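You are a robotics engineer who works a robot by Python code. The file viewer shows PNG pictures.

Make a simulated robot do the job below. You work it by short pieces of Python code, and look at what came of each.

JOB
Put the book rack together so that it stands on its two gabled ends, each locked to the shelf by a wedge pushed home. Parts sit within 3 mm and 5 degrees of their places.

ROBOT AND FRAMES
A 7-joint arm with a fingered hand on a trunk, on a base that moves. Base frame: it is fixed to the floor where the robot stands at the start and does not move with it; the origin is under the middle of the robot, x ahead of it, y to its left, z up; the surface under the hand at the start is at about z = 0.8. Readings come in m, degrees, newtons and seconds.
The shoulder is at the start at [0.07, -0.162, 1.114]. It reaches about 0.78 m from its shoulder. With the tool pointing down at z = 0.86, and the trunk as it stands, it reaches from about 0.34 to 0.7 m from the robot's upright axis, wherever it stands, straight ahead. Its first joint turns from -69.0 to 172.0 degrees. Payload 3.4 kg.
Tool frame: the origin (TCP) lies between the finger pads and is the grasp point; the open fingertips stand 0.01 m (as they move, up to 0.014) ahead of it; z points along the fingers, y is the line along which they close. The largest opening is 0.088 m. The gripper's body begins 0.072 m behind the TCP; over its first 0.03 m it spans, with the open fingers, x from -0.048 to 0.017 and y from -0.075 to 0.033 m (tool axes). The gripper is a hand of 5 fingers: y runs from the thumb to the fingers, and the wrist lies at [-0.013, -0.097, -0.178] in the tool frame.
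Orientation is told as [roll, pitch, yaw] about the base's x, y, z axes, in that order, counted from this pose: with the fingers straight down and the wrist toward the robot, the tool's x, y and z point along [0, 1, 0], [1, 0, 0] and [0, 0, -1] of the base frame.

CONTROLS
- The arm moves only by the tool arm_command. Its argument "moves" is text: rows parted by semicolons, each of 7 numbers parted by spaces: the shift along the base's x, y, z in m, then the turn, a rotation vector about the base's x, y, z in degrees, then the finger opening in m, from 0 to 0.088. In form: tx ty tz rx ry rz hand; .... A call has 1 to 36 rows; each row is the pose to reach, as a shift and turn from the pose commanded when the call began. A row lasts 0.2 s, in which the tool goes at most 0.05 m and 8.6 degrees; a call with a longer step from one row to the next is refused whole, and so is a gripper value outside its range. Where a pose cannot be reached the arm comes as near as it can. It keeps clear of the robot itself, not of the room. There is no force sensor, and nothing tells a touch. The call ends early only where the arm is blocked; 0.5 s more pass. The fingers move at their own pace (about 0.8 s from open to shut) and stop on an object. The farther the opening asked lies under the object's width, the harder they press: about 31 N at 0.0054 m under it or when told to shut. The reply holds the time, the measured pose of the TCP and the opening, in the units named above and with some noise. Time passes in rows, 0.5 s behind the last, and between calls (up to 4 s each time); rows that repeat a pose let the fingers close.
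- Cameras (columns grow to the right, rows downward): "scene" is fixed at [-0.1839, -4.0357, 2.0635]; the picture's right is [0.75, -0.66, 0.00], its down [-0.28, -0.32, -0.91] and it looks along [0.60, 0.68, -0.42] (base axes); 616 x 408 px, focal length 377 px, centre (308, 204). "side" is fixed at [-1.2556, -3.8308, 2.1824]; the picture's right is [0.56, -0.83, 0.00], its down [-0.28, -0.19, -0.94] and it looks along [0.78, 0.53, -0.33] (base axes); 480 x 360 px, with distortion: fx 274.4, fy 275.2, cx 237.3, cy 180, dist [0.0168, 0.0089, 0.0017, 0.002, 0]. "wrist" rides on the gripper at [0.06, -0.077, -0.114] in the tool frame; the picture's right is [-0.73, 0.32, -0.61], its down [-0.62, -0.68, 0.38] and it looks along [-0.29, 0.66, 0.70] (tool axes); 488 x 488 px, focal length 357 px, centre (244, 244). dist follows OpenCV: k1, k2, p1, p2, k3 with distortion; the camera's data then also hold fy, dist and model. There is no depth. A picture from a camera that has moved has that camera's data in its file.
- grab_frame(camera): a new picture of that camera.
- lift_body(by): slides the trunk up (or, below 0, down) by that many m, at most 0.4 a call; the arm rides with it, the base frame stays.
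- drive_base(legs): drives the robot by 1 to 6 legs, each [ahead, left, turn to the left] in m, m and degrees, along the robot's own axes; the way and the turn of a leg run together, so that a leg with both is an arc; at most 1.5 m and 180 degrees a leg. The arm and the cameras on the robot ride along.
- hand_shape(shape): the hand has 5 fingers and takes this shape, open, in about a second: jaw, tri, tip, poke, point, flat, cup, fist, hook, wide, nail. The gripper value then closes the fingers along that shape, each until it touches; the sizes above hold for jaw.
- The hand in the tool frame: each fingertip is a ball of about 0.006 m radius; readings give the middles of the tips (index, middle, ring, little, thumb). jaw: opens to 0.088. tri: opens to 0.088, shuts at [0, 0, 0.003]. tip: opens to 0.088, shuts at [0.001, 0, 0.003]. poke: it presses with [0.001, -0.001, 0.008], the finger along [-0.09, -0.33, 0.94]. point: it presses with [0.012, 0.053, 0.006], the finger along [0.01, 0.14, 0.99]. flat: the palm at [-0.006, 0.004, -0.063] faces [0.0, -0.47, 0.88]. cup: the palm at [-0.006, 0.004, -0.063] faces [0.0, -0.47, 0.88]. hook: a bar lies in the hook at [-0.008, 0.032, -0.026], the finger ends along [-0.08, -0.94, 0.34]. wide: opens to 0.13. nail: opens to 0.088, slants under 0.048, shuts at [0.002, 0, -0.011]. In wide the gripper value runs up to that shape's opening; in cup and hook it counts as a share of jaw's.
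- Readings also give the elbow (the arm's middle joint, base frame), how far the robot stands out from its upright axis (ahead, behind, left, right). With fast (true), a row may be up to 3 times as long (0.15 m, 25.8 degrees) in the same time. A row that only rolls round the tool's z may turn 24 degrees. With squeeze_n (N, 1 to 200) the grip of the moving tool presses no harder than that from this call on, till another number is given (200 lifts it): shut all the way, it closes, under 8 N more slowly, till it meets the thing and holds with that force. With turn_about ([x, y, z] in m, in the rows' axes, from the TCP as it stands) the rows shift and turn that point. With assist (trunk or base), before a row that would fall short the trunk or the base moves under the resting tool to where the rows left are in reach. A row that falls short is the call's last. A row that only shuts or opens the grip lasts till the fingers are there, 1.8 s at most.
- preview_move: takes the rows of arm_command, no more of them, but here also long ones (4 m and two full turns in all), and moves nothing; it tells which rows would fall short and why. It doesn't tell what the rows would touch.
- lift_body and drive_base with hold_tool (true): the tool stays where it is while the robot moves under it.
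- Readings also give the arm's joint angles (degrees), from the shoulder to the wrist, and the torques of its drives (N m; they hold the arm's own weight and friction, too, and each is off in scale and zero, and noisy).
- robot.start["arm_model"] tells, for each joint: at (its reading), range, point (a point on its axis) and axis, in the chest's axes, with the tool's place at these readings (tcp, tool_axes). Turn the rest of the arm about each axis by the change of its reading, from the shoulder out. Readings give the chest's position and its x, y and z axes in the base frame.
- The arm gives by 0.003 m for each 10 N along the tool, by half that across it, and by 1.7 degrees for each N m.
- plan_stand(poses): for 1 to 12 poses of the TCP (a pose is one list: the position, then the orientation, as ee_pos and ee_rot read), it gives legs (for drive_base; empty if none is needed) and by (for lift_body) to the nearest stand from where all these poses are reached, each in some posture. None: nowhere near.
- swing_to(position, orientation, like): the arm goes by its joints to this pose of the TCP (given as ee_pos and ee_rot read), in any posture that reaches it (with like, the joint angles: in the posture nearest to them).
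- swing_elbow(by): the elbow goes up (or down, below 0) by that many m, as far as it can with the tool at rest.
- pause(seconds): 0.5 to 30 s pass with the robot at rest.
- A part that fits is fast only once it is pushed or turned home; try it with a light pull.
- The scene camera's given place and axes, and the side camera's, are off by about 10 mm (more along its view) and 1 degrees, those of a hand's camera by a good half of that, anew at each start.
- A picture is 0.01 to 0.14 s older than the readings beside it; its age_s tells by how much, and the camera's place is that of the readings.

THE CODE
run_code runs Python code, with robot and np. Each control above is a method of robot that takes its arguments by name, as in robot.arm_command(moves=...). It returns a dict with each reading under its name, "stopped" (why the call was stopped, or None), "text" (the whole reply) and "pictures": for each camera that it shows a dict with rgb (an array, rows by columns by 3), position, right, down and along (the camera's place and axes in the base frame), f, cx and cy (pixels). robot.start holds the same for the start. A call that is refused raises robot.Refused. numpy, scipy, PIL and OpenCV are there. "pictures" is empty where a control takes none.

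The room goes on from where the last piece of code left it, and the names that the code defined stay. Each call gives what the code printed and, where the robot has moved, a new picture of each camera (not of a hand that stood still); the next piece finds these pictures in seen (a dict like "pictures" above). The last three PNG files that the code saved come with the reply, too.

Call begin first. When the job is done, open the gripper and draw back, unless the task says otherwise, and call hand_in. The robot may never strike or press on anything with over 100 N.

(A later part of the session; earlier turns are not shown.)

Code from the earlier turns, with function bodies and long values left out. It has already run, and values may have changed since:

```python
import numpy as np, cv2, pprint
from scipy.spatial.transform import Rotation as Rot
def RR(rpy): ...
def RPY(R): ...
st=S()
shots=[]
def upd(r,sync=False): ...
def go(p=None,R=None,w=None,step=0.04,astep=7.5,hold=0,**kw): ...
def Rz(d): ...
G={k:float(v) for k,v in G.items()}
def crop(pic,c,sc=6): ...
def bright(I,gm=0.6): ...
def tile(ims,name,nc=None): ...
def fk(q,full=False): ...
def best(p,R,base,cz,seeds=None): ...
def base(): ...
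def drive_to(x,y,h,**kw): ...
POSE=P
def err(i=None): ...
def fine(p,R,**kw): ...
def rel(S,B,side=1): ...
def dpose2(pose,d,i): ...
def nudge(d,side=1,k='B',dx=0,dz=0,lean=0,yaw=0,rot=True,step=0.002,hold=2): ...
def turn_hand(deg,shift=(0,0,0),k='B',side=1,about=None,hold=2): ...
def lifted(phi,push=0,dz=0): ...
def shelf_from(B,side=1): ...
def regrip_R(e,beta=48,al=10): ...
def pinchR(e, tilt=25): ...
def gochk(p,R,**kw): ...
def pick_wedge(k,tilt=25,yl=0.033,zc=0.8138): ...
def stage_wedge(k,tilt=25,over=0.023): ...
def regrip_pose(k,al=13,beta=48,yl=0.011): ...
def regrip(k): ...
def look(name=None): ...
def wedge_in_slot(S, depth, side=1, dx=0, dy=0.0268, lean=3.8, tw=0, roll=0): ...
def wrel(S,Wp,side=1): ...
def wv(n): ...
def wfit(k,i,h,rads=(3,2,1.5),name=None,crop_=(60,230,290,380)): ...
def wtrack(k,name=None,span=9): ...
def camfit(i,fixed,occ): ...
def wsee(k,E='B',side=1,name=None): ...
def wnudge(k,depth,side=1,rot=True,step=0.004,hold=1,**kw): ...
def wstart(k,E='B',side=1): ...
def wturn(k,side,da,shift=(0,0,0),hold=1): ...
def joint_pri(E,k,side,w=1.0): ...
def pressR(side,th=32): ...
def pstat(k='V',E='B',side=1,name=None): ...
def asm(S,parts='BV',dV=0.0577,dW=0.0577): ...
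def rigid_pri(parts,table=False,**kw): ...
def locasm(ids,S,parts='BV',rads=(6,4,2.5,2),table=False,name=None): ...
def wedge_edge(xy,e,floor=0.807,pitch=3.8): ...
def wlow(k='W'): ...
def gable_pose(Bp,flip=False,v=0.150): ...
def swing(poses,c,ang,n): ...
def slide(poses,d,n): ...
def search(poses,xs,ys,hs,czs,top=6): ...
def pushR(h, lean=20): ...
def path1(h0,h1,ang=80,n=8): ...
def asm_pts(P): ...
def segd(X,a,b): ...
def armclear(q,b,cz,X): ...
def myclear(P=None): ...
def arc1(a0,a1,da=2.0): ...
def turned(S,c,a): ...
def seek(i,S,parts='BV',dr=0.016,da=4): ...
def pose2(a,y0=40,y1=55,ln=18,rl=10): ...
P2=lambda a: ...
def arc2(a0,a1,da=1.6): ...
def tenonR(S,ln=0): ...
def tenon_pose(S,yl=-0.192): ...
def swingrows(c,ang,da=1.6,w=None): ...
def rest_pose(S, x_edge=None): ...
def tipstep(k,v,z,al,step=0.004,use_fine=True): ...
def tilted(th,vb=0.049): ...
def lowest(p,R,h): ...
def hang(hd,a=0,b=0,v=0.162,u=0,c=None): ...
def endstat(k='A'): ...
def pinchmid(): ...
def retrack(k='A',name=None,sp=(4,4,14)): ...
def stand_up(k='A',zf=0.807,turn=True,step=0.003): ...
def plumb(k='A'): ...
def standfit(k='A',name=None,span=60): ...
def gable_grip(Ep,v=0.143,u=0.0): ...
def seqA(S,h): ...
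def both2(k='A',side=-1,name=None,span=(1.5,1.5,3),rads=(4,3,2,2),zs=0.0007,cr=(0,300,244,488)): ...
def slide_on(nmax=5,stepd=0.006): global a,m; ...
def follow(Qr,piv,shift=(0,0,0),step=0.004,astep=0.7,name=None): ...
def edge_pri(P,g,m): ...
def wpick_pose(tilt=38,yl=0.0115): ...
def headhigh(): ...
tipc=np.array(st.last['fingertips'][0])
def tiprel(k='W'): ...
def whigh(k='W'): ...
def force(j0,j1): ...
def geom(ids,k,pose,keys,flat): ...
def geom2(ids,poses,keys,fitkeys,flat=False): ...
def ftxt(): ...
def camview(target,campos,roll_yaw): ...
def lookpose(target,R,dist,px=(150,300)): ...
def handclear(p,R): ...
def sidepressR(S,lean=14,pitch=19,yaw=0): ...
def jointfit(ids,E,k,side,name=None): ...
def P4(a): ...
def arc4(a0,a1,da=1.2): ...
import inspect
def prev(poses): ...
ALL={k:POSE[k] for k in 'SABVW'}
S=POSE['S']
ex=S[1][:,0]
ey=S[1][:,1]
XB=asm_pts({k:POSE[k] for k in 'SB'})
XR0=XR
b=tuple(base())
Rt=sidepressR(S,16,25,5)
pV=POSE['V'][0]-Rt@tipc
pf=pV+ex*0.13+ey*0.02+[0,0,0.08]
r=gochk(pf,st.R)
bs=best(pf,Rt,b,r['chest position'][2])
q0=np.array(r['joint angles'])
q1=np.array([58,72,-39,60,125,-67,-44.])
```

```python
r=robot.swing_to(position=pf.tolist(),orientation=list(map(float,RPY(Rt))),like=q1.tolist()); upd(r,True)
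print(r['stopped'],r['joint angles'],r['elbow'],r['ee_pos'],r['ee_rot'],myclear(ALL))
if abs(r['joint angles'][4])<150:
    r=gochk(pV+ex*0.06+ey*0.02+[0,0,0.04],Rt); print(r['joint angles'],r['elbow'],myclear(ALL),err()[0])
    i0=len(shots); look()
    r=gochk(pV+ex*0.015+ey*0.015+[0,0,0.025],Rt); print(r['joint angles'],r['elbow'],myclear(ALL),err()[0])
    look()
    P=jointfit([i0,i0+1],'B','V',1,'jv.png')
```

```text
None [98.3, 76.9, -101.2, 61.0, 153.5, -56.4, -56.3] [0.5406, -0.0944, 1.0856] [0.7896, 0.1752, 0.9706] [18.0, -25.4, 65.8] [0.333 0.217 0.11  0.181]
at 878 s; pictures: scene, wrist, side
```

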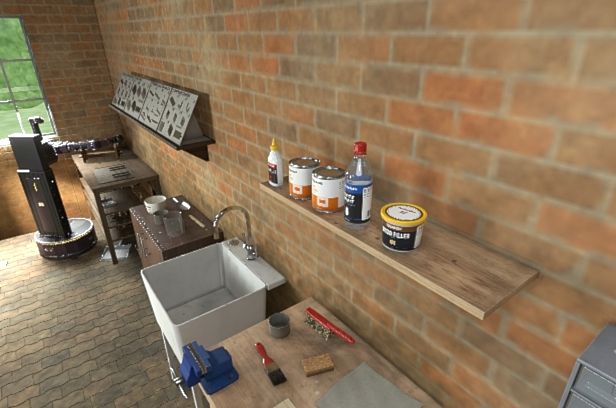

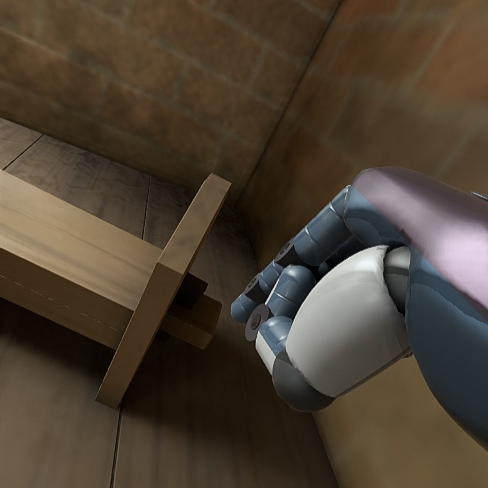

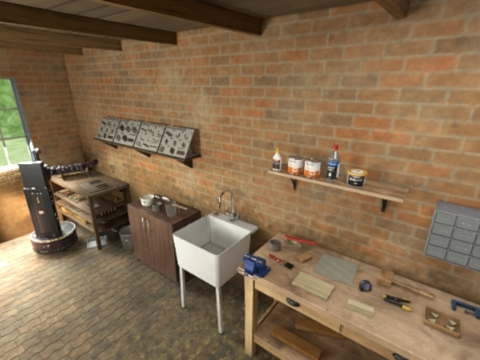

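```python
for k in range(3):
    r=robot.swing_elbow(by=-0.08); upd(r,True); print(r['stopped'],r['elbow'],r['joint angles'],r['ee_pos'],r['ee_rot'], r['chest position'])
print(r['text'][:600])
```

```text
None [0.5406, -0.0944, 1.0856] [98.3, 76.9, -101.2, 61.0, 153.5, -56.4, -56.3] [0.7895, 0.1752, 0.9707] [18.0, -25.4, 65.8] [0.1048, 0.1133, 1.0766]
None [0.5406, -0.0944, 1.0856] [98.3, 76.9, -101.2, 61.0, 153.5, -56.4, -56.3] [0.7895, 0.1752, 0.9708] [18.0, -25.4, 65.8] [0.1048, 0.1133, 1.0766]
None [0.5406, -0.0944, 1.0856] [98.3, 76.9, -101.2, 61.0, 153.5, -56.4, -56.3] [0.7895, 0.1752, 0.9707] [18.0, -25.4, 65.8] [0.1048, 0.1133, 1.0766]
time: 884.0
ee_pos: [0.7895, 0.1752, 0.9707]
ee_rot: [18.0, -25.4, 65.8]
width: 0.0
shape: poke
fingertips: [[0.0008, 0.0004, 0.0028], [-0.0064, -0.0034, -0.0392], [-0.0211, -0.0058, -0.0455], [-0.0317, -0.0069, -0.0523], [0.0054, -0.0022, -0.0339]]
joint angles: [98.3, 76.9, -101.2, 61.0, 153.5, -56.4, -56.3]
joint torques: [8.84, -1.5, 5.34, -0.47, 0.51, 0.14, 0.0]
elbow: [0.5406, -0.0944, 1.0856]
trunk travel left (down, up): [-0.564, 0.376]
robot x, y, heading: [0.1032, 0.1171, 44.6]
stands out: [0.566, 0.261, 0.261, 0.619]
chest position: [0.1048, 0.1133, 1.0766]
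chest axes: [[0.7152, 0.6
at 884 s; pictures: scene, wrist, side
```

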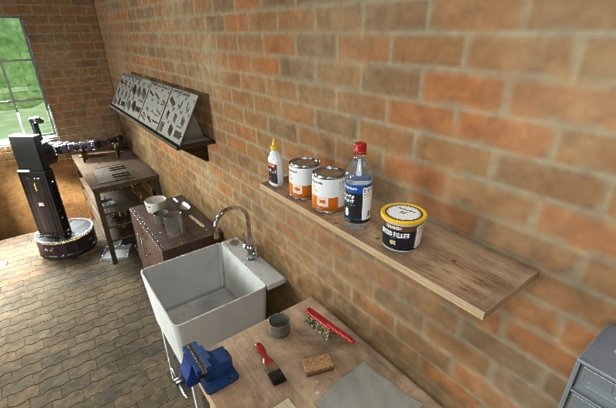

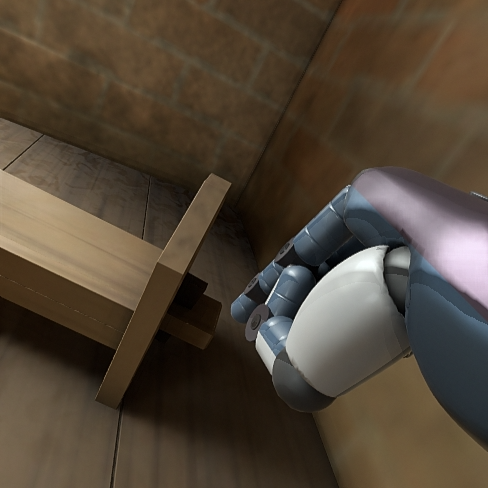

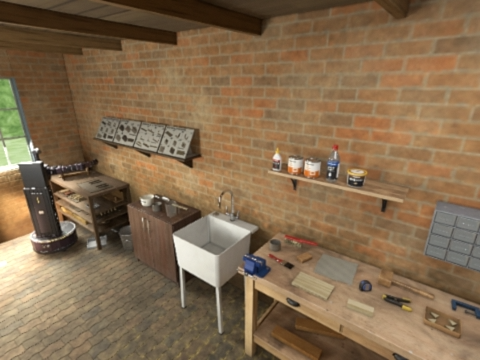

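```python
from scipy.optimize import least_squares
cp=np.array(r['chest position']); CA=np.array(r['chest axes']).T
def ik3(p,R,j3=-102):
    pc=CA.T@(p-cp); Rc=CA.T@R
    def f(x):
        q=np.array([x[0],x[1],j3,x[2],x[3],x[4],x[5]]); o=fk(q)
        return np.r_[(o[0]-pc)*10, Rot.from_matrix(o[1]@Rc.T).as_rotvec()]
    s=least_squares(f,[90,55,40,155,-50,-55]); return s.x.round(0), np.abs(s.fun).max().round(3)
print(ik3(st.p,st.R))
XR=XB
for lean,pitch,yaw in [(16,25,5),(16,19,5),(16,15,5),(16,10,5),(14,15,7),(14,10,6),(14,5,5),(12,15,8)]:
    Rt_=sidepressR(S,lean,pitch,yaw)
    p=POSE['V'][0]-Rt_@tipc+ey*0.002+[0,0,0.003]
    c=p+Rt_@np.array([0.06,-0.077,-0.114])
    fd=Rt_@np.array([-0.09,-0.33,0.94])
    print(lean,pitch,yaw,'clear %.1f'%(1e3*handclear(p,Rt_)),'cam out %.1f'%(1e3*((c-POSE['B'][0])@ey-0.01)),'finger',S[1].T@fd,ik3(p,Rt_),ik3(p-[0,0,0.015],Rt_))
XR=XR0
```

```text
(array([ 99.,  77.,  61., 154., -57., -57.]), np.float64(0.0))
16 25 5 clear 12.5 cam out -13.9 finger [-0.1057 -0.1953 -0.9753] (array([ 84.,  50.,  34., 169., -53., -68.]), np.float64(0.0)) (array([ 82.,  49.,  31., 171., -54., -71.]), np.float64(0.0))
16 19 5 clear 12.6 cam out -11.3 finger [-0.0019 -0.1879 -0.9825] (array([ 85.,  45.,  23., 162., -61., -64.]), np.float64(0.0)) (array([ 83.,  42.,  18., 164., -63., -67.]), np.float64(0.0))
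16 15 5 clear 12.9 cam out -9.7 finger [ 0.0673 -0.1813 -0.9814] (array([ 85.,  39.,  12., 159., -68., -63.]), np.float64(0.01)) (array([ 84.,  39.,  12., 160., -67., -65.]), np.float64(0.014))
16 10 5 clear 13.2 cam out -8.0 finger [ 0.1533 -0.1712 -0.9735] (array([ 87.,  38.,  12., 153., -69., -60.]), np.float64(0.031)) (array([ 85.,  38.,  12., 154., -67., -62.]), np.float64(0.035))
14 15 7 clear 12.5 cam out -9.5 finger [ 0.0639 -0.1447 -0.9877] (array([ 86.,  39.,  12., 159., -68., -66.]), np.float64(0.011)) (array([ 84.,  39.,  11., 160., -67., -67.]), np.float64(0.015))
14 10 6 clear 11.1 cam out -10.1 finger [ 0.1514 -0.1346 -0.9796] (array([ 87.,  38.,  12., 152., -69., -62.]), np.float64(0.024)) (array([ 85.,  38.,  12., 153., -67., -63.]), np.float64(0.028))
14 5 5 clear 8.9 cam out -10.6 finger [ 0.238  -0.1256 -0.9634] (array([ 88.,  37.,  12., 146., -69., -58.]), np.float64(0.04)) (array([ 87.,  37.,  12., 147., -68., -59.]), np.float64(0.042))
12 15 8 clear 11.2 cam out -11.0 finger [ 0.0622 -0.1091 -0.9924] (array([ 86.,  39.,  11., 158., -68., -68.]), np.float64(0.005)) (array([ 84.,  39.,  12., 159., -67., -69.]), np.float64(0.009))
at 884 s; pictures: none, as the robot has not moved
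```

```python
def ik4(p,R,bx,by,h,cz,j3=-102):
    CA_=Rz(h); cp_=np.array([bx+0.0015,by-0.004,cz])
    pc=CA_.T@(p-cp_); Rc=CA_.T@R
    def f(x):
        q=np.array([x[0],x[1],j3,x[2],x[3],x[4],x[5]]); o=fk(q)
        return np.r_[(o[0]-pc)*10, Rot.from_matrix(o[1]@Rc.T).as_rotvec()]
    s=least_squares(f,[90,55,40,155,-50,-55]); return s.x.round(0).astype(int).tolist(), np.abs(s.fun).max().round(3)
Rt_=sidepressR(S,15,17,6)
p=POSE['V'][0]-Rt_@tipc+ey*0.002+[0,0,-0.005]
for by,h in [(0.117,45),(0.17,45),(0.17,55),(0.22,45),(0.117,60),(0.05,60),(0.05,75),(0.12,75)]:
    for cz in [1.0,1.04,1.08,1.14]:
        print(by,h,cz,ik4(p,Rt_,0.10+0.06*(by-0.12),by,h,cz))
```

```text
0.117 45 1.0 ([93, 40, 12, 155, -72, -60], np.float64(0.002))
0.117 45 1.04 ([88, 40, 12, 159, -70, -64], np.float64(0.003))
0.117 45 1.08 ([83, 40, 11, 163, -67, -67], np.float64(0.013))
0.117 45 1.14 ([76, 39, 11, 169, -61, -74], np.float64(0.044))
0.17 45 1.0 ([96, 55, 32, 152, -67, -57], np.float64(0.0))
0.17 45 1.04 ([90, 55, 32, 156, -64, -62], np.float64(0.0))
0.17 45 1.08 ([85, 52, 27, 161, -64, -67], np.float64(0.0))
0.17 45 1.14 ([75, 44, 11, 170, -68, -76], np.float64(0.014))
0.17 55 1.0 ([99, 72, 41, 148, -65, -55], np.float64(0.0))
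0.17 55 1.04 ([92, 72, 41, 154, -62, -61], np.float64(0.0))
0.17 55 1.08 ([85, 70, 38, 161, -61, -67], np.float64(0.0))
0.17 55 1.14 ([73, 64, 27, 173, -63, -77], np.float64(0.0))
0.22 45 1.0 ([97, 62, 37, 151, -69, -59], np.float64(0.0))
0.22 45 1.04 ([91, 62, 37, 156, -66, -64], np.float64(0.0))
0.22 45 1.08 ([85, 60, 33, 161, -65, -69], np.float64(0.0))
0.22 45 1.14 ([74, 50, 14, 171, -72, -79], np.float64(0.0))
0.117 60 1.0 ([99, 72, 39, 147, -64, -54], np.float64(0.0))
0.117 60 1.04 ([91, 72, 38, 154, -60, -59], np.float64(0.0))
0.117 60 1.08 ([84, 70, 35, 162, -59, -66], np.float64(0.0))
0.117 60 1.14 ([72, 62, 22, 175, -62, -76], np.float64(0.0))
0.05 60 1.0 ([95, 57, 21, 152, -66, -56], np.float64(0.0))
0.05 60 1.04 ([89, 56, 19, 158, -64, -60], np.float64(0.0))
0.05 60 1.08 ([82, 53, 11, 165, -65, -66], np.float64(0.006))
0.05 60 1.14 ([73, 51, 11, 173, -59, -73], np.float64(0.037))
0.05 75 1.0 ([101, 82, 32, 144, -66, -54], np.float64(0.0))
0.05 75 1.04 ([91, 81, 31, 155, -62, -60], np.float64(0.0))
0.05 75 1.08 ([79, 79, 27, 168, -61, -67], np.float64(0.0))
0.05 75 1.14 ([62, 69, 11, 187, -65, -77], np.float64(0.015))
0.12 75 1.0 ([261, 123, 40, -14, -107, -73], np.float64(0.0))
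0.12 75 1.04 ([94, 93, 40, 152, -64, -61], np.float64(0.0))
0.12 75 1.08 ([78, 90, 37, 170, -61, -71], np.float64(0.0))
0.12 75 1.14 ([56, 81, 25, 193, -65, -83], np.float64(0.0))
at 884 s; pictures: none, as the robot has not moved
```

```python
r=drive_to(0.10,0.135,56,hold_tool=True); print(base(),st.p,RPY(st.R),r['joint angles'])
r=robot.lift_body(by=-0.05,hold_tool=True); upd(r,True); print(r['stopped'],r['elbow'],r['joint angles'],r['ee_pos'],r['ee_rot'], r['chest position'],myclear(ALL))
i0=len(shots); look()
S1=seek(i0,POSE['S'],'BV'); print(S1[0]-POSE['S'][0])
POSE['S']=S1; POSE.update(asm(S1,'ABVW',dV=0.048,dW=0.0517))
P=jointfit([i0],'B','V',1,'jv.png')
```

```text
base [0.0978, 0.1359, 55.5] None [0.452, 0.261, 0.261, 0.699]
[ 0.0978  0.1359 55.5   ] [0.7908 0.173  0.9714] [ 17.9 -25.7  65.4] [97.7, 94.5, -96.0, 61.4, 149.3, -62.3, -56.6]
None [0.5325, -0.0674, 1.0333] [103.1, 93.2, -89.4, 60.0, 139.3, -68.5, -47.4] [0.7905, 0.1717, 0.9721] [17.9, -25.7, 65.3] [0.1011, 0.1316, 1.0287] [0.277 0.223 0.115 0.186]
shot 318
[ 0.0019 -0.0007  0.    ]
S [0.6527 0.372  0.8458] [   0.     -0.   -111.68]
B [0.8005 0.3129 0.8012] [  90.1     0.04 -111.97]
V [0.8184 0.306  0.8887] [-89.86   3.76 -21.8 ]
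  mouth: side 0.31 gap 0.04 up 0.29 mm | lean 0.10 roll 0.04 yaw -0.29
  tip: side -0.06 out 23.52 depth 48.46 | head: side 0.13 out 28.34 high 24.88 | lean 3.76 roll 0.14 twist -0.12
rms 0.27 n 389 t 888
at 888 s; pictures: scene, wrist, side, jv.png
```

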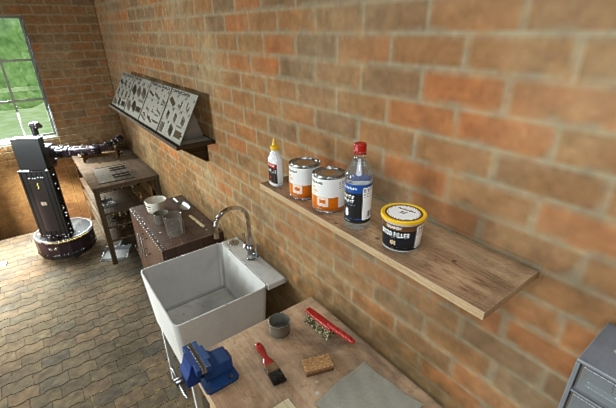

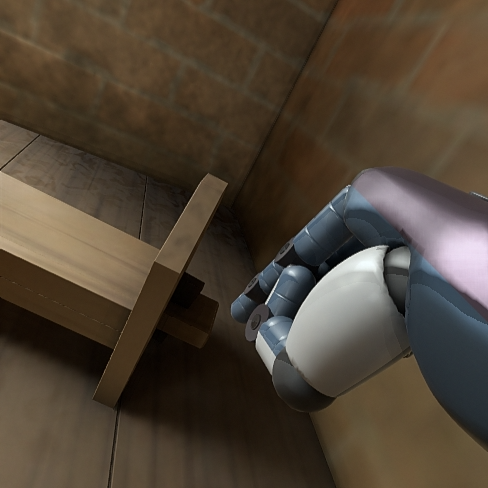

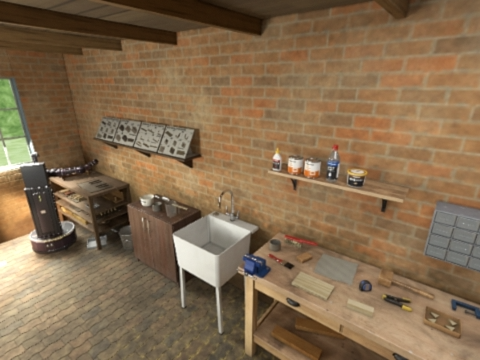

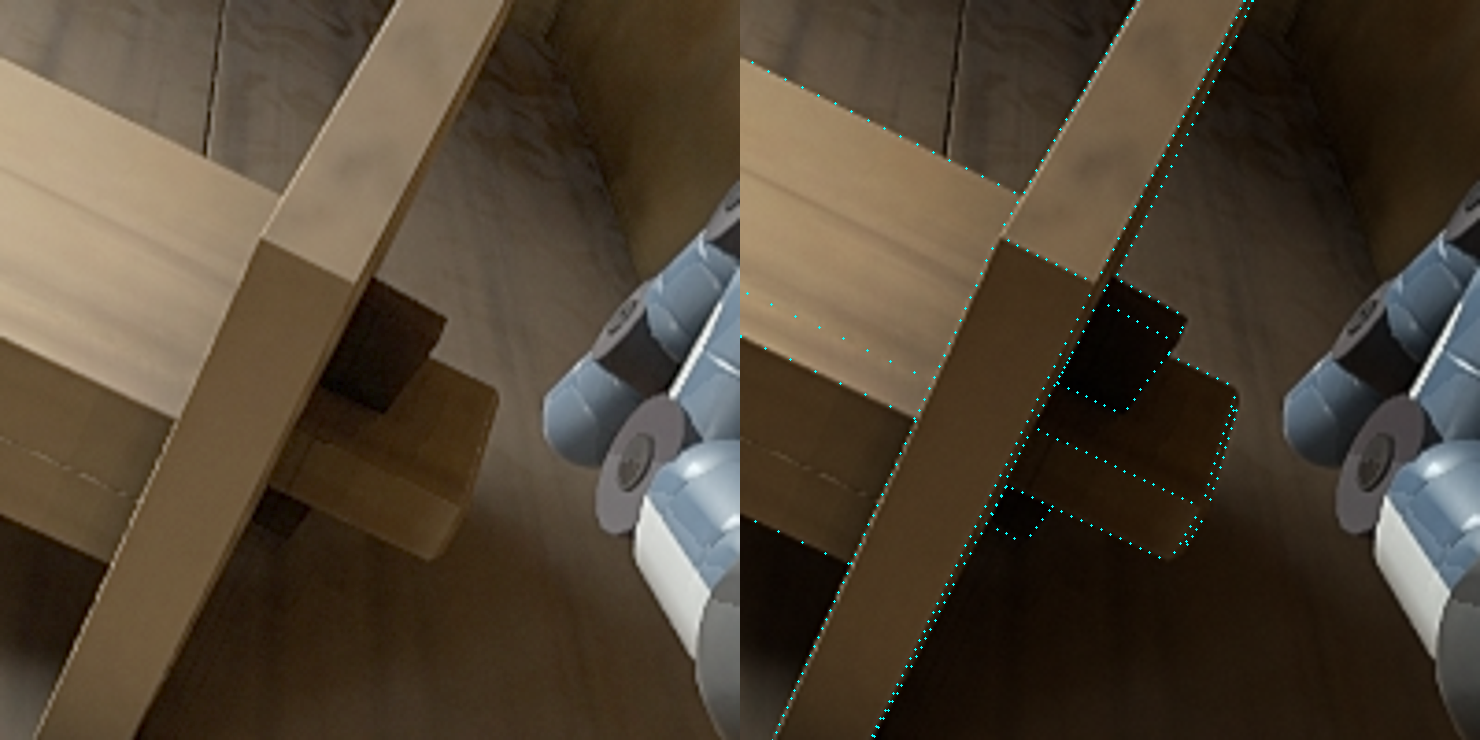

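```python
POSE.update(P); POSE.update(asm(POSE['S'],'AW',dW=0.0517)); ALL={k:POSE[k] for k in 'SABVW'}; XR=asm_pts(ALL)
S=POSE['S']; ex=S[1][:,0]; ey=S[1][:,1]
Rt=sidepressR(S,15,23,7)
pV=POSE['V'][0]-Rt@tipc
print(ik4(pV,Rt,*base(),1.028,-92))
r=gochk(pV+ex*0.06+ey*0.02+[0,0,0.04],Rt); print(r['joint angles'],r['elbow'],myclear(ALL),err()[0])
i0=len(shots); look()
r=gochk(pV+ex*0.01+ey*0.015+[0,0,0.02],Rt); print(r['joint angles'],r['elbow'],myclear(ALL),err()[0])
look()
P=jointfit([i0,i0+1],'B','V',1,'jv.png'); POSE.update(P)
print(tiprel('V'))
```

```text
([87, 71, 42, 154, -59, -61], np.float64(0.0))
[94.9, 80.1, -93.0, 48.0, 147.8, -64.4, -56.7] [0.5665, -0.0026, 1.035] [0.262 0.143 0.047 0.101] [ 0.0002  0.0002 -0.0011]
shot 319
[91.5, 70.2, -91.7, 37.3, 149.9, -64.3, -58.6] [0.578, 0.0491, 1.0253] [0.22  0.097 0.018 0.051] [ 0.0003  0.0022 -0.0004]
shot 320
S [0.6525 0.3729 0.846 ] [  -0.      0.   -111.62]
B [0.8004 0.3141 0.8014] [  90.16    0.04 -111.97]
V [0.8178 0.3066 0.8893] [-88.88   3.69 -21.9 ]
  mouth: side 0.21 gap -0.04 up 0.41 mm | lean 0.16 roll 0.04 yaw -0.36
  tip: side -0.63 out 23.40 depth 47.98 | head: side 0.82 out 28.11 high 25.35 | lean 3.68 roll 1.13 twist -0.32
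rms 0.33 n 1013 t 890
[ 0.0153 -0.0186 -0.0075]
at 890 s; pictures: scene, wrist, side, jv.png
```

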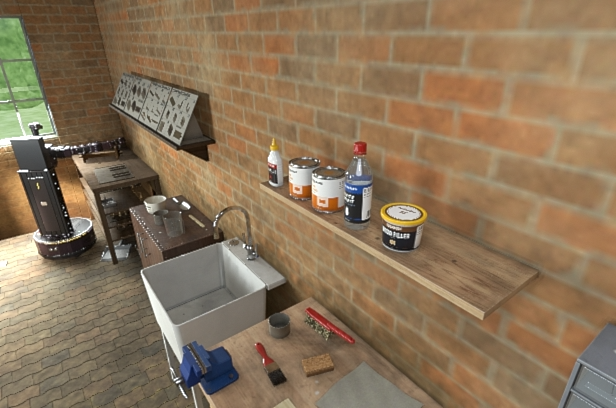

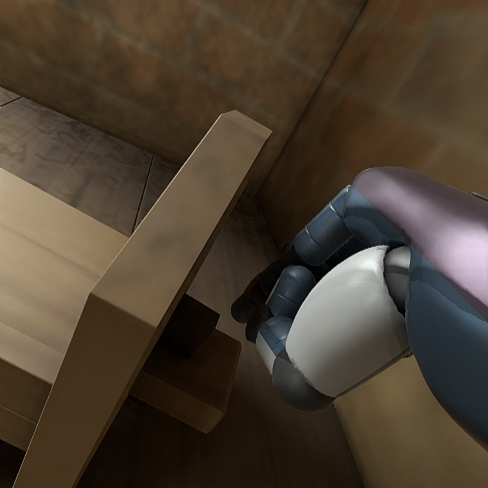

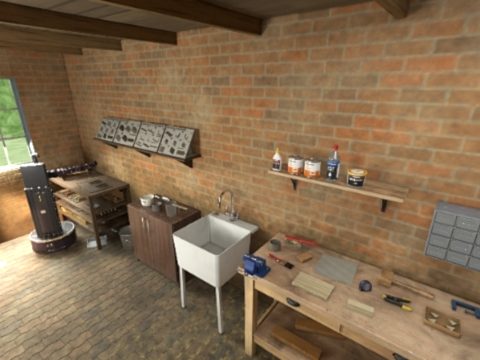

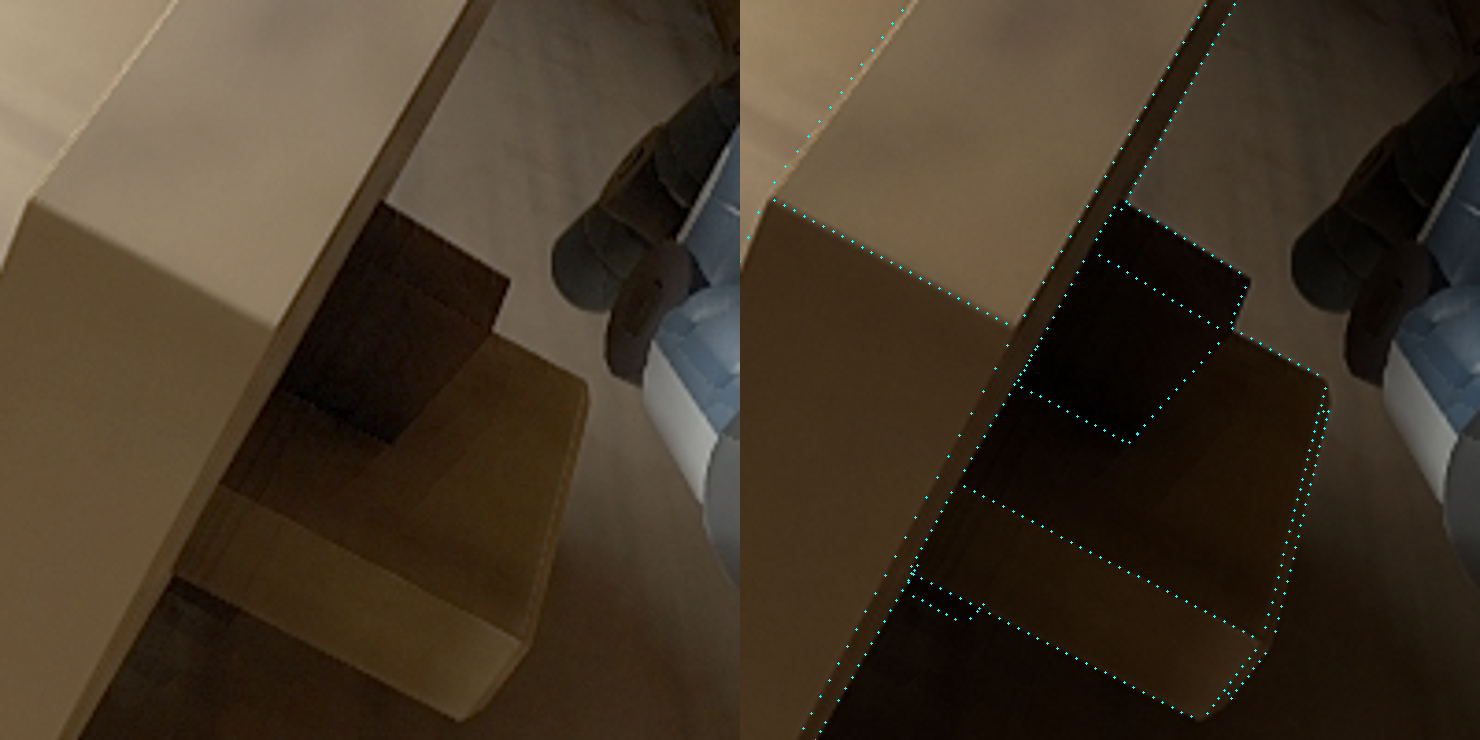

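```python
pV=POSE['V'][0]-Rt@tipc
r=gochk(pV+ey*0.002+[0,0,0.016],Rt)
r=fine(pV+ey*0.002+[0,0,0.010],Rt)
print(st.last['joint angles'],myclear(ALL),err()[0])
look(); i1=len(shots)-1
P=jointfit([i1],'B','V',1,'jv.png'); 
print(tiprel('V')); POSE.update(P); print(tiprel('V'))
j0=st.last
```

```text
[90.9, 72.1, -91.2, 44.3, 148.5, -59.7, -55.8] [0.226 0.08  0.003 0.039] [ 0.0012  0.001  -0.0015]
shot 321
S [0.6531 0.3731 0.845 ] [  -0.      0.01 -111.64]
B [0.8018 0.3148 0.8006] [  90.39    0.31 -111.99]
V [0.8188 0.3073 0.8855] [-89.99   3.75 -21.62]
  mouth: side -0.48 gap 0.39 up 0.50 mm | lean 0.39 roll 0.31 yaw -0.36
  tip: side -0.02 out 23.54 depth 50.87 | head: side -0.01 out 28.34 high 22.47 | lean 3.75 roll 0.01 twist 0.02
rms 0.29 n 378 t 892
[ 0.0025 -0.012  -0.0017]
[ 0.0025 -0.012  -0.0017]
at 892 s; pictures: scene, wrist, side, jv.png
```

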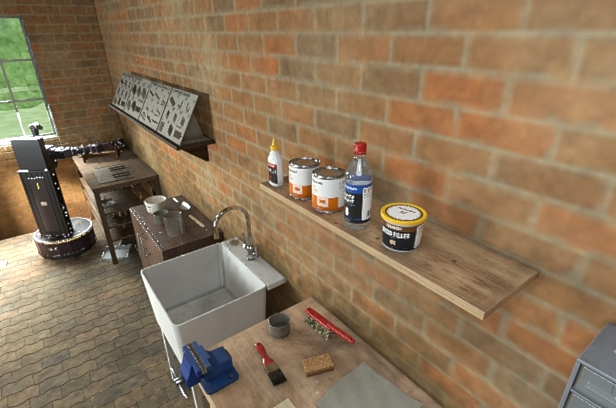

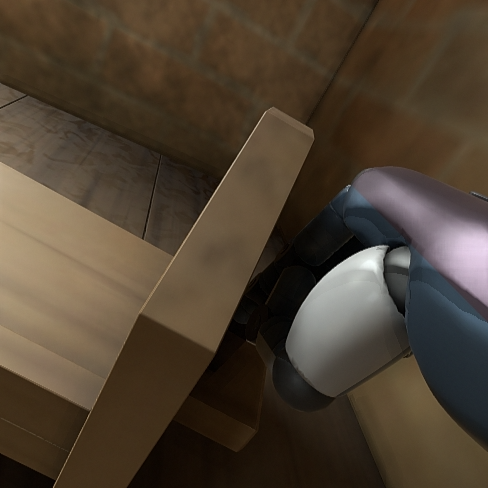

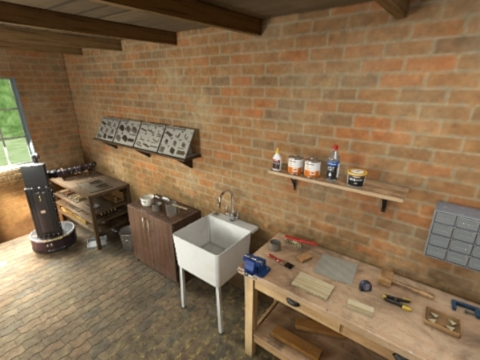

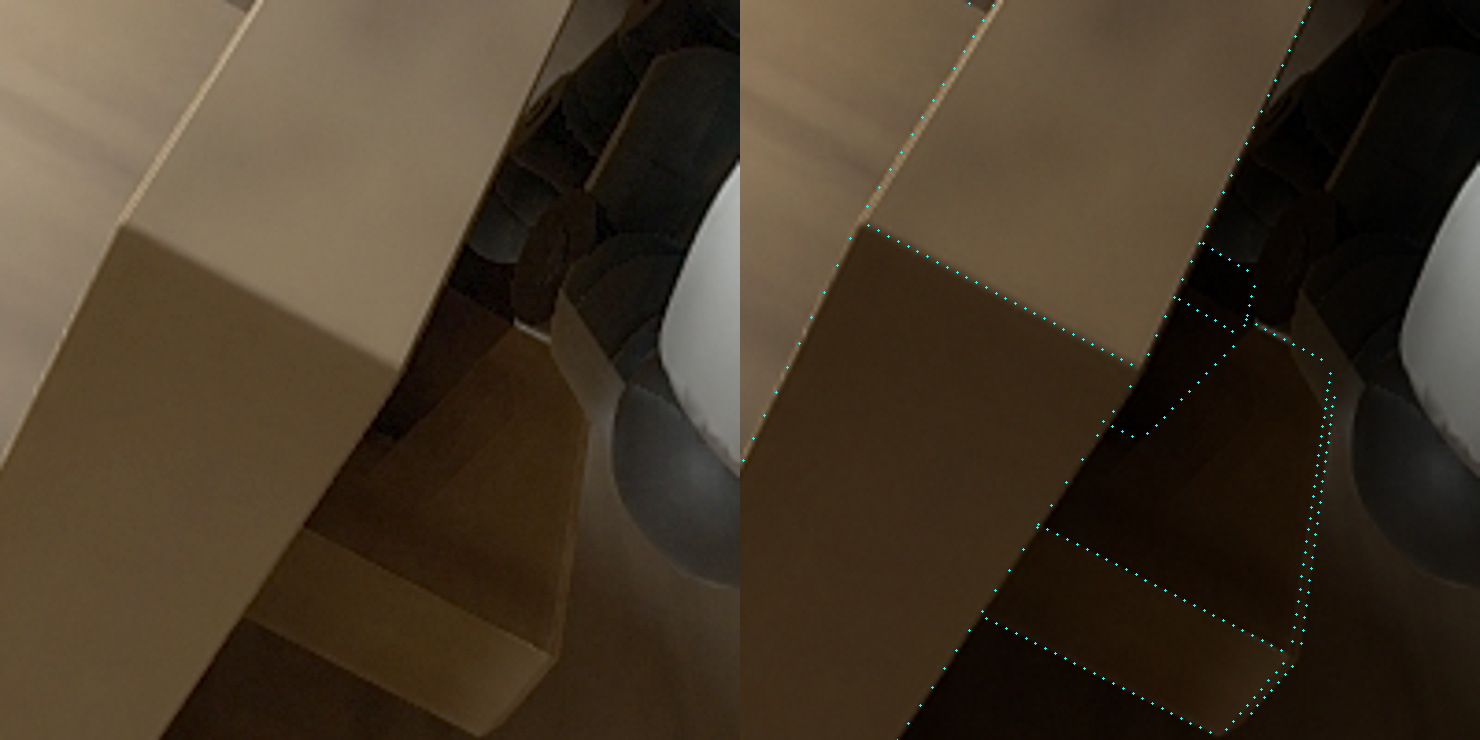

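```python
Vref=np.array([0.8178,0.3066,0.8893])
def tipw(r=None):
    r=r or st.last
    return np.array(r['ee_pos'])+RR(r['ee_rot'])@np.array(r['fingertips'][0])
def rep():
    t=tipw()-Vref
    try: F=force(j0,st.last)
    except Exception as e: F=str(e)
    print('cmd dz %.1f'%(1e3*(st.p[2]-pV[2])),'tip side %.1f out %.1f z %.1f -> high %.1f'%(1e3*t@ex,1e3*t@ey,1e3*t[2],25.3+1e3*t[2]-6),'err',(err()[0]*1e3).round(1),'F',F,'t',st.last['time'])
rep()
pc=st.p.copy()
for k in range(1,6):
    r=go(pc-[0,0,0.002*k],Rt); rep()
```

```text
cmd dz 11.2 tip side 0.5 out 4.4 z 8.2 -> high 27.5 err [ 1.2  1.  -1.5] F list indices must be integers or slices, not dict t 891.6
cmd dz 9.2 tip side -0.2 out 1.9 z 7.1 -> high 26.4 err [-0.4  1.6 -1.1] F list indices must be integers or slices, not dict t 892.1
cmd dz 7.2 tip side -0.6 out 2.5 z 4.9 -> high 24.2 err [ 0.1  1.5 -1.3] F list indices must be integers or slices, not dict t 892.8
cmd dz 5.2 tip side 0.5 out 1.8 z 3.4 -> high 22.7 err [-0.2  2.  -0.7] F list indices must be integers or slices, not dict t 893.5
cmd dz 3.2 tip side 0.1 out 0.5 z 3.2 -> high 22.5 err [-0.7  1.3  1.3] F list indices must be integers or slices, not dict t 894.0
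cmd dz 1.2 tip side 0.2 out 0.5 z 3.0 -> high 22.3 err [-0.9  0.9  3.2] F list indices must be integers or slices, not dict t 894.3
at 894 s; pictures: scene, wrist, side
```

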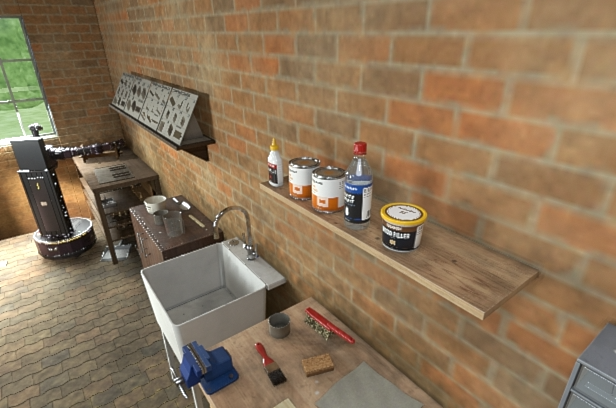

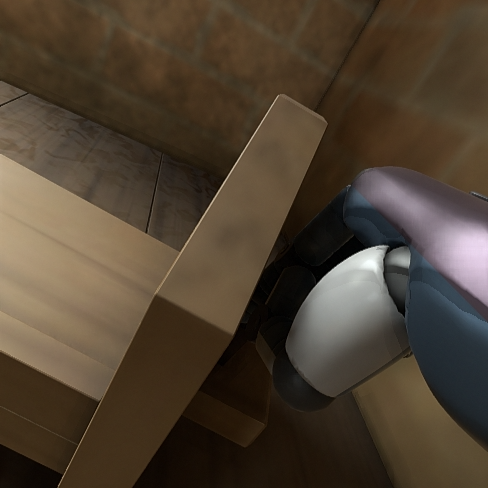

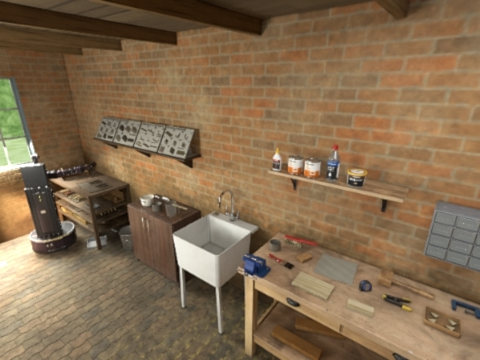

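```python
import io, contextlib
def rep():
    with contextlib.redirect_stdout(io.StringIO()): look()
    t=tipw()-Vref
    F=force(321,len(shots)-1)
    print('cmd dz %.1f'%(1e3*(st.p[2]-pV[2])),'tip side %.1f out %.1f z %.1f'%(1e3*t@ex,1e3*t@ey,1e3*t[2]),'err',(err()[0]*1e3).round(1),'F',F,'t',st.last['time'],st.last['fingertips'][0])
rep()
for k in range(6,10):
    r=go(pc-[0,0,0.002*k],Rt); rep()
i=len(shots)-1
tile([bright(crop(shots[j],(170,250,310,450),4),0.45) for j in (321,i-4,i)],'pv.png')
```

```text
cmd dz 1.2 tip side 0.2 out 0.5 z 3.0 err [-0.9  0.9  3.2] F (array([-0.8,  0.1,  7.4]), array([ 0.48, -0.  ,  0.35, -0.  ,  0.15,  0.04,  0.02]), array([3.9, 0.2, 2. , 0. , 0.8, 0.2, 0.1])) t 894.3 [0.0019, 0.001, 0.0034]
cmd dz -0.8 tip side -0.7 out 1.4 z 2.2 err [-1.2  1.6  4.7] F (array([ 1.3, -0.1, 10.8]), array([ 0.48,  0.  ,  0.35, -0.  ,  0.15,  0.04,  0.02]), array([ 5.8, -0.6,  3.4, -0.3,  1.5,  0.3,  0.1])) t 894.9 [0.0019, 0.001, 0.0034]
cmd dz -2.8 tip side 0.7 out 1.0 z 1.6 err [-0.5  0.9  6.2] F (array([ 1.2,  0.1, 14.7]), array([ 0.48,  0.  ,  0.35, -0.  ,  0.15,  0.04,  0.02]), array([ 7.7, -0.5,  4.7,  0.1,  2. ,  0.7,  0.2])) t 895.5 [0.0019, 0.001, 0.0034]
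cmd dz -4.8 tip side -0.0 out 0.8 z 0.3 err [-0.1  0.7  7.1] F (array([ 4.1, -0.6, 16.8]), array([ 0.48,  0.  ,  0.35, -0.  ,  0.15,  0.04,  0.02]), array([ 8.9, -1.2,  6. , -0.4,  2.4,  0.9,  0.2])) t 896.3 [0.0019, 0.001, 0.0034]
cmd dz -6.8 tip side -0.1 out 0.8 z 1.5 err [-0.7  0.   9.4] F (array([ 3.2, -1.3, 19.5]), array([ 0.48,  0.01,  0.35, -0.  ,  0.15,  0.04,  0.02]), array([10.3, -0.6,  6.5, -0.7,  2.6,  0.9,  0.3])) t 897.0 [0.0019, 0.0027, 0.0032]
at 897 s; pictures: scene, wrist, side, pv.png
```

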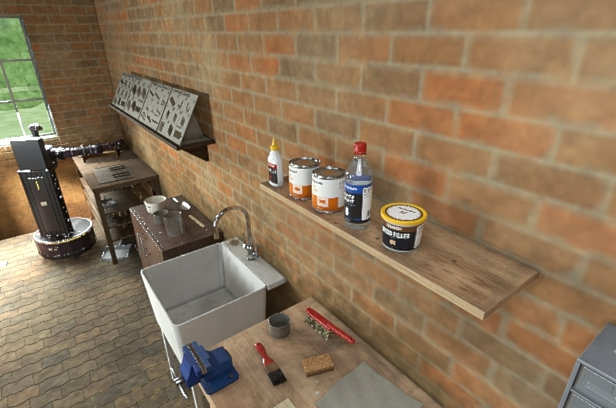

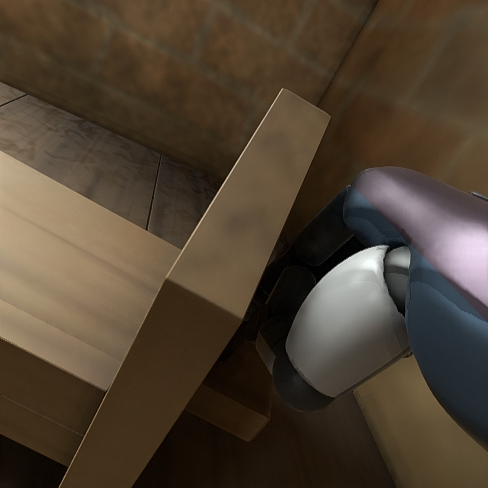

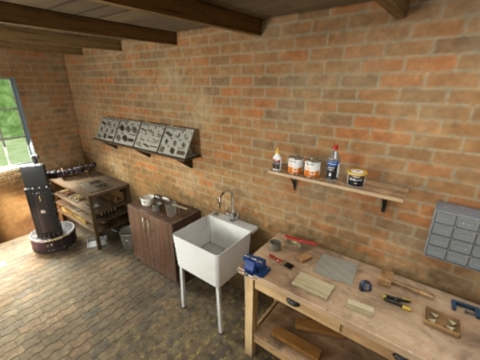

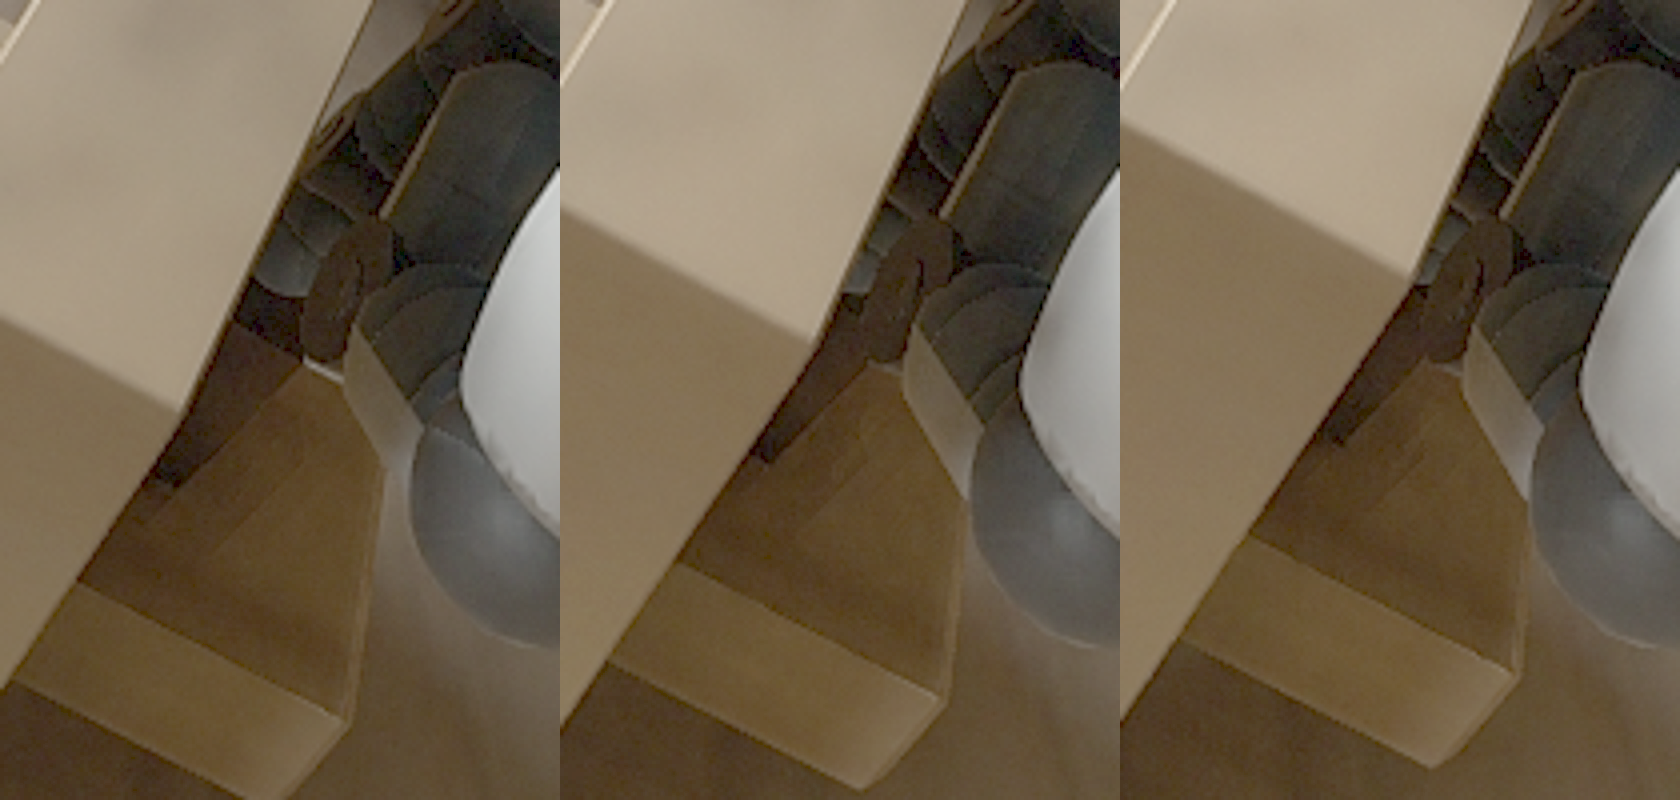

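```python
r=go(pc+[0,0,0.003],Rt,step=0.005)
r=gochk(pV+ex*0.01+ey*0.017+[0,0,0.02],Rt); i0=len(shots); look()
r=gochk(pV+ex*0.05+ey*0.035+[0,0,0.02],Rt); look()
POSE.update(asm(POSE['S'],'V',dV=0.050))
P=jointfit([i0,i0+1],'B','V',1,'jv.png')
```

```text
shot 327
shot 328
S [0.6528 0.3728 0.8455] [  -0.      0.   -111.67]
B [0.8007 0.3139 0.8008] [  90.18    0.06 -112.01]
V [0.8182 0.3066 0.8872] [-89.65   3.74 -21.91]
  mouth: side 0.17 gap -0.03 up 0.25 mm | lean 0.19 roll 0.06 yaw -0.34
  tip: side -0.02 out 23.36 depth 49.66 | head: side 0.45 out 28.14 high 23.68 | lean 3.73 roll 0.36 twist -0.25
rms 0.32 n 1040 t 900
at 900 s; pictures: scene, wrist, side, jv.png
```

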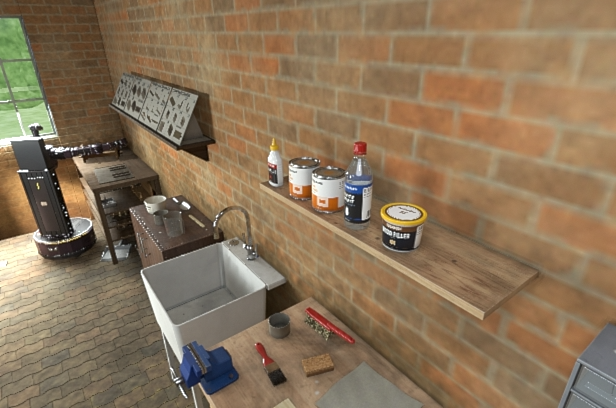

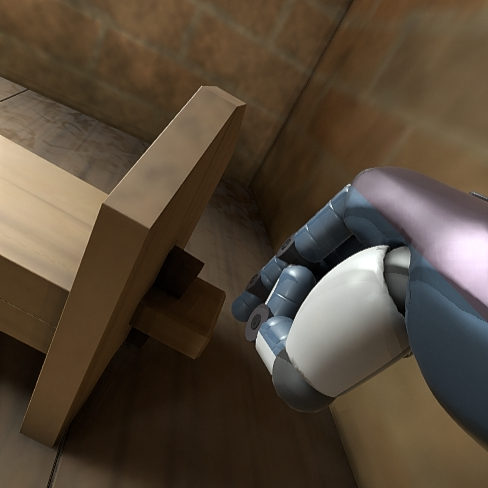

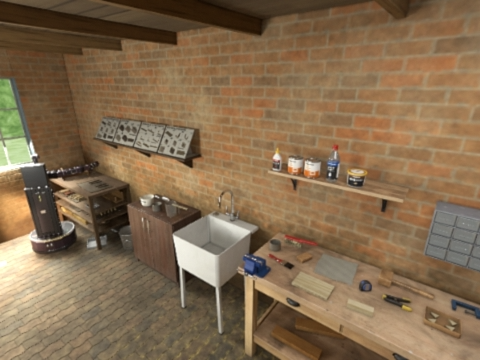

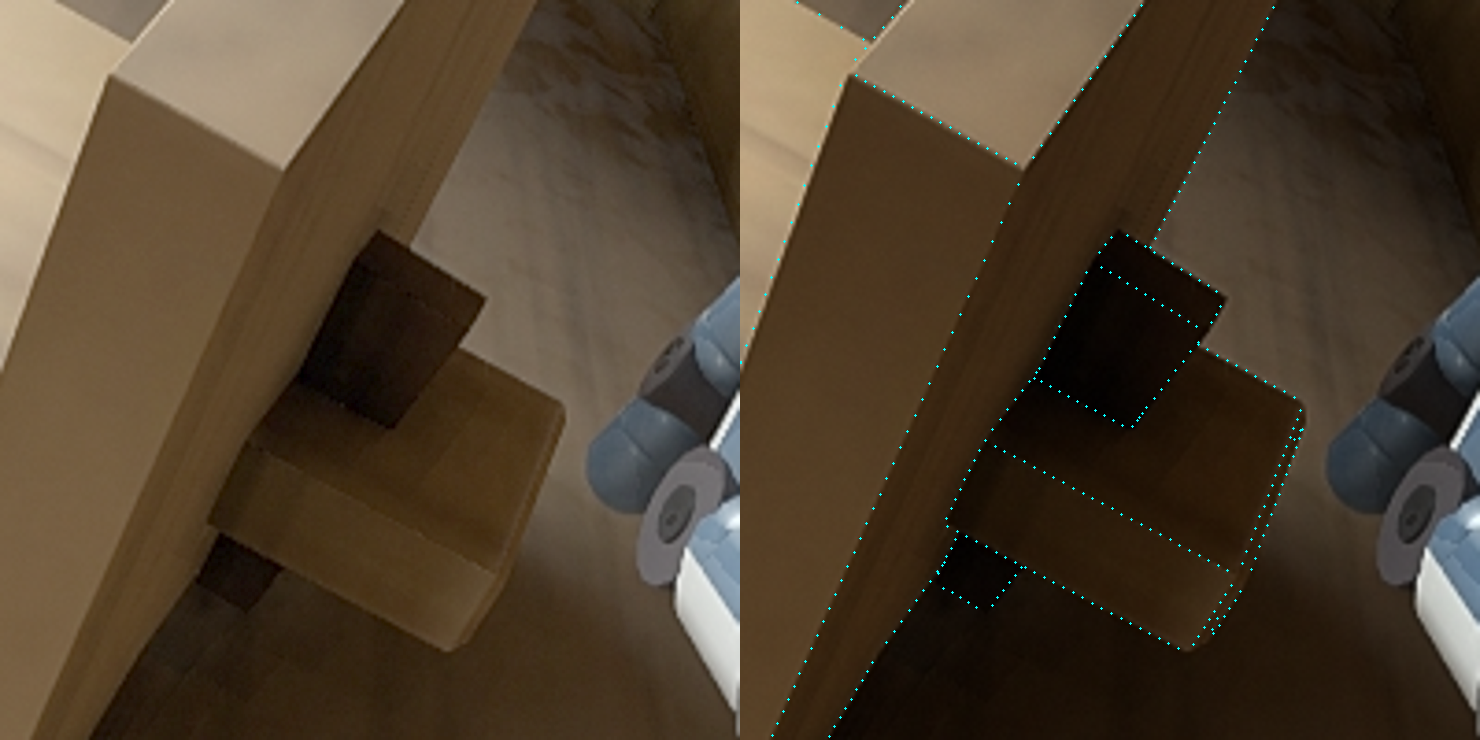

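```python
r=robot.pause(seconds=20); upd(r); look()
P=jointfit([328],'B','V',1,None)
P=jointfit([len(shots)-1],'B','V',1,None)
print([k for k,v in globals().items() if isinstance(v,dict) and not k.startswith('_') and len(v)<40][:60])
```

```text
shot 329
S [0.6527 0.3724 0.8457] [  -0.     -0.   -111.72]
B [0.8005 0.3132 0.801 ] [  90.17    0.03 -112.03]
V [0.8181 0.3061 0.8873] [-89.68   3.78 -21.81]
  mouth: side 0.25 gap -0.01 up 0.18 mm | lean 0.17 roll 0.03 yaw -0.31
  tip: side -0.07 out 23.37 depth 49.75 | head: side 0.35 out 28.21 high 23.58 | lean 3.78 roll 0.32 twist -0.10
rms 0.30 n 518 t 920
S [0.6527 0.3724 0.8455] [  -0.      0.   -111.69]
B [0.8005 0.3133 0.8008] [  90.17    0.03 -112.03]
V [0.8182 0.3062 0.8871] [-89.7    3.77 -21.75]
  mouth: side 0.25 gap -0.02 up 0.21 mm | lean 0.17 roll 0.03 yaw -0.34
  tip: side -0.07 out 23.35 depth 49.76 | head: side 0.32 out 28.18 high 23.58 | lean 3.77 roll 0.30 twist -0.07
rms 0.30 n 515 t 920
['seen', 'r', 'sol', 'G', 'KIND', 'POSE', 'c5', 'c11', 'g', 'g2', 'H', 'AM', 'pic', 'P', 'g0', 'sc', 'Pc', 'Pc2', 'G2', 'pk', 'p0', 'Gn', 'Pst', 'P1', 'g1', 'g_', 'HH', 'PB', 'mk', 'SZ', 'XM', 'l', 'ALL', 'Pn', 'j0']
at 920 s; pictures: scene, wrist, side
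```

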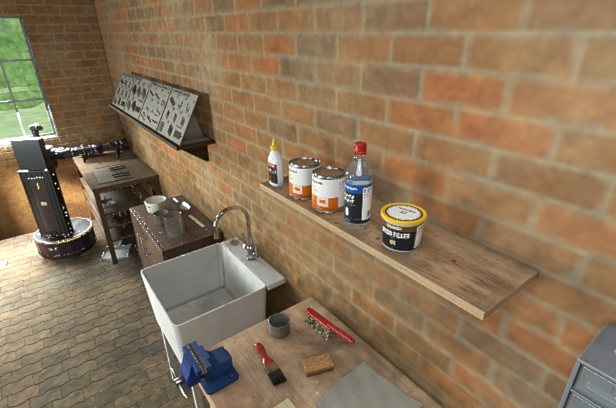

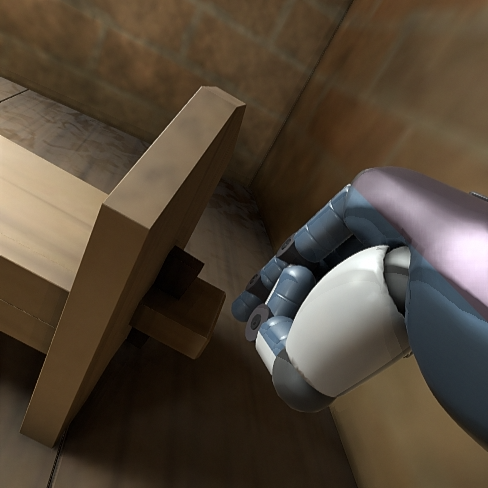

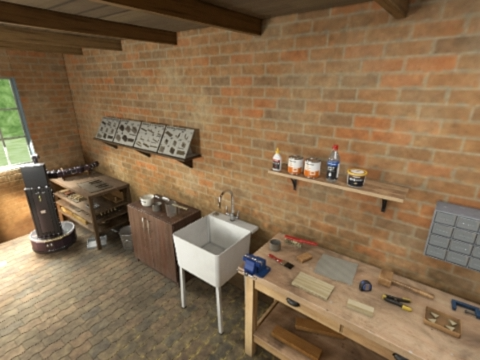

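```python
print({k:(round(float(v),5) if np.isscalar(v) else v) for k,v in G.items()})
```

```text
{'eW': 0.07485, 'eT': 0.01785, 'ef': 0.0446, 'eg': 0.0283, 'en': 0.018, 'eh': 0.135, 'eH': 0.175, 'et': 0.0139, 'mw': 0.0254, 'm0': 0.0446, 'm1': 0.0634, 'sL': 0.15, 'sW': 0.065, 'sT': 0.018, 'lw': 0.012, 'lh': 0.022, 'tw': 0.025, 'tl': 0.062, 'hw': 0.0064, 'h0': 0.0159, 'h1': 0.0356, 'h1b': 0.0334, 'tc': 0.002, 'wL': 0.0735, 'wT': 0.012, 'w0': 0.0105, 'w1': 0.02035, 'ws': 0.0}
at 920 s; pictures: none, as the robot has not moved
```

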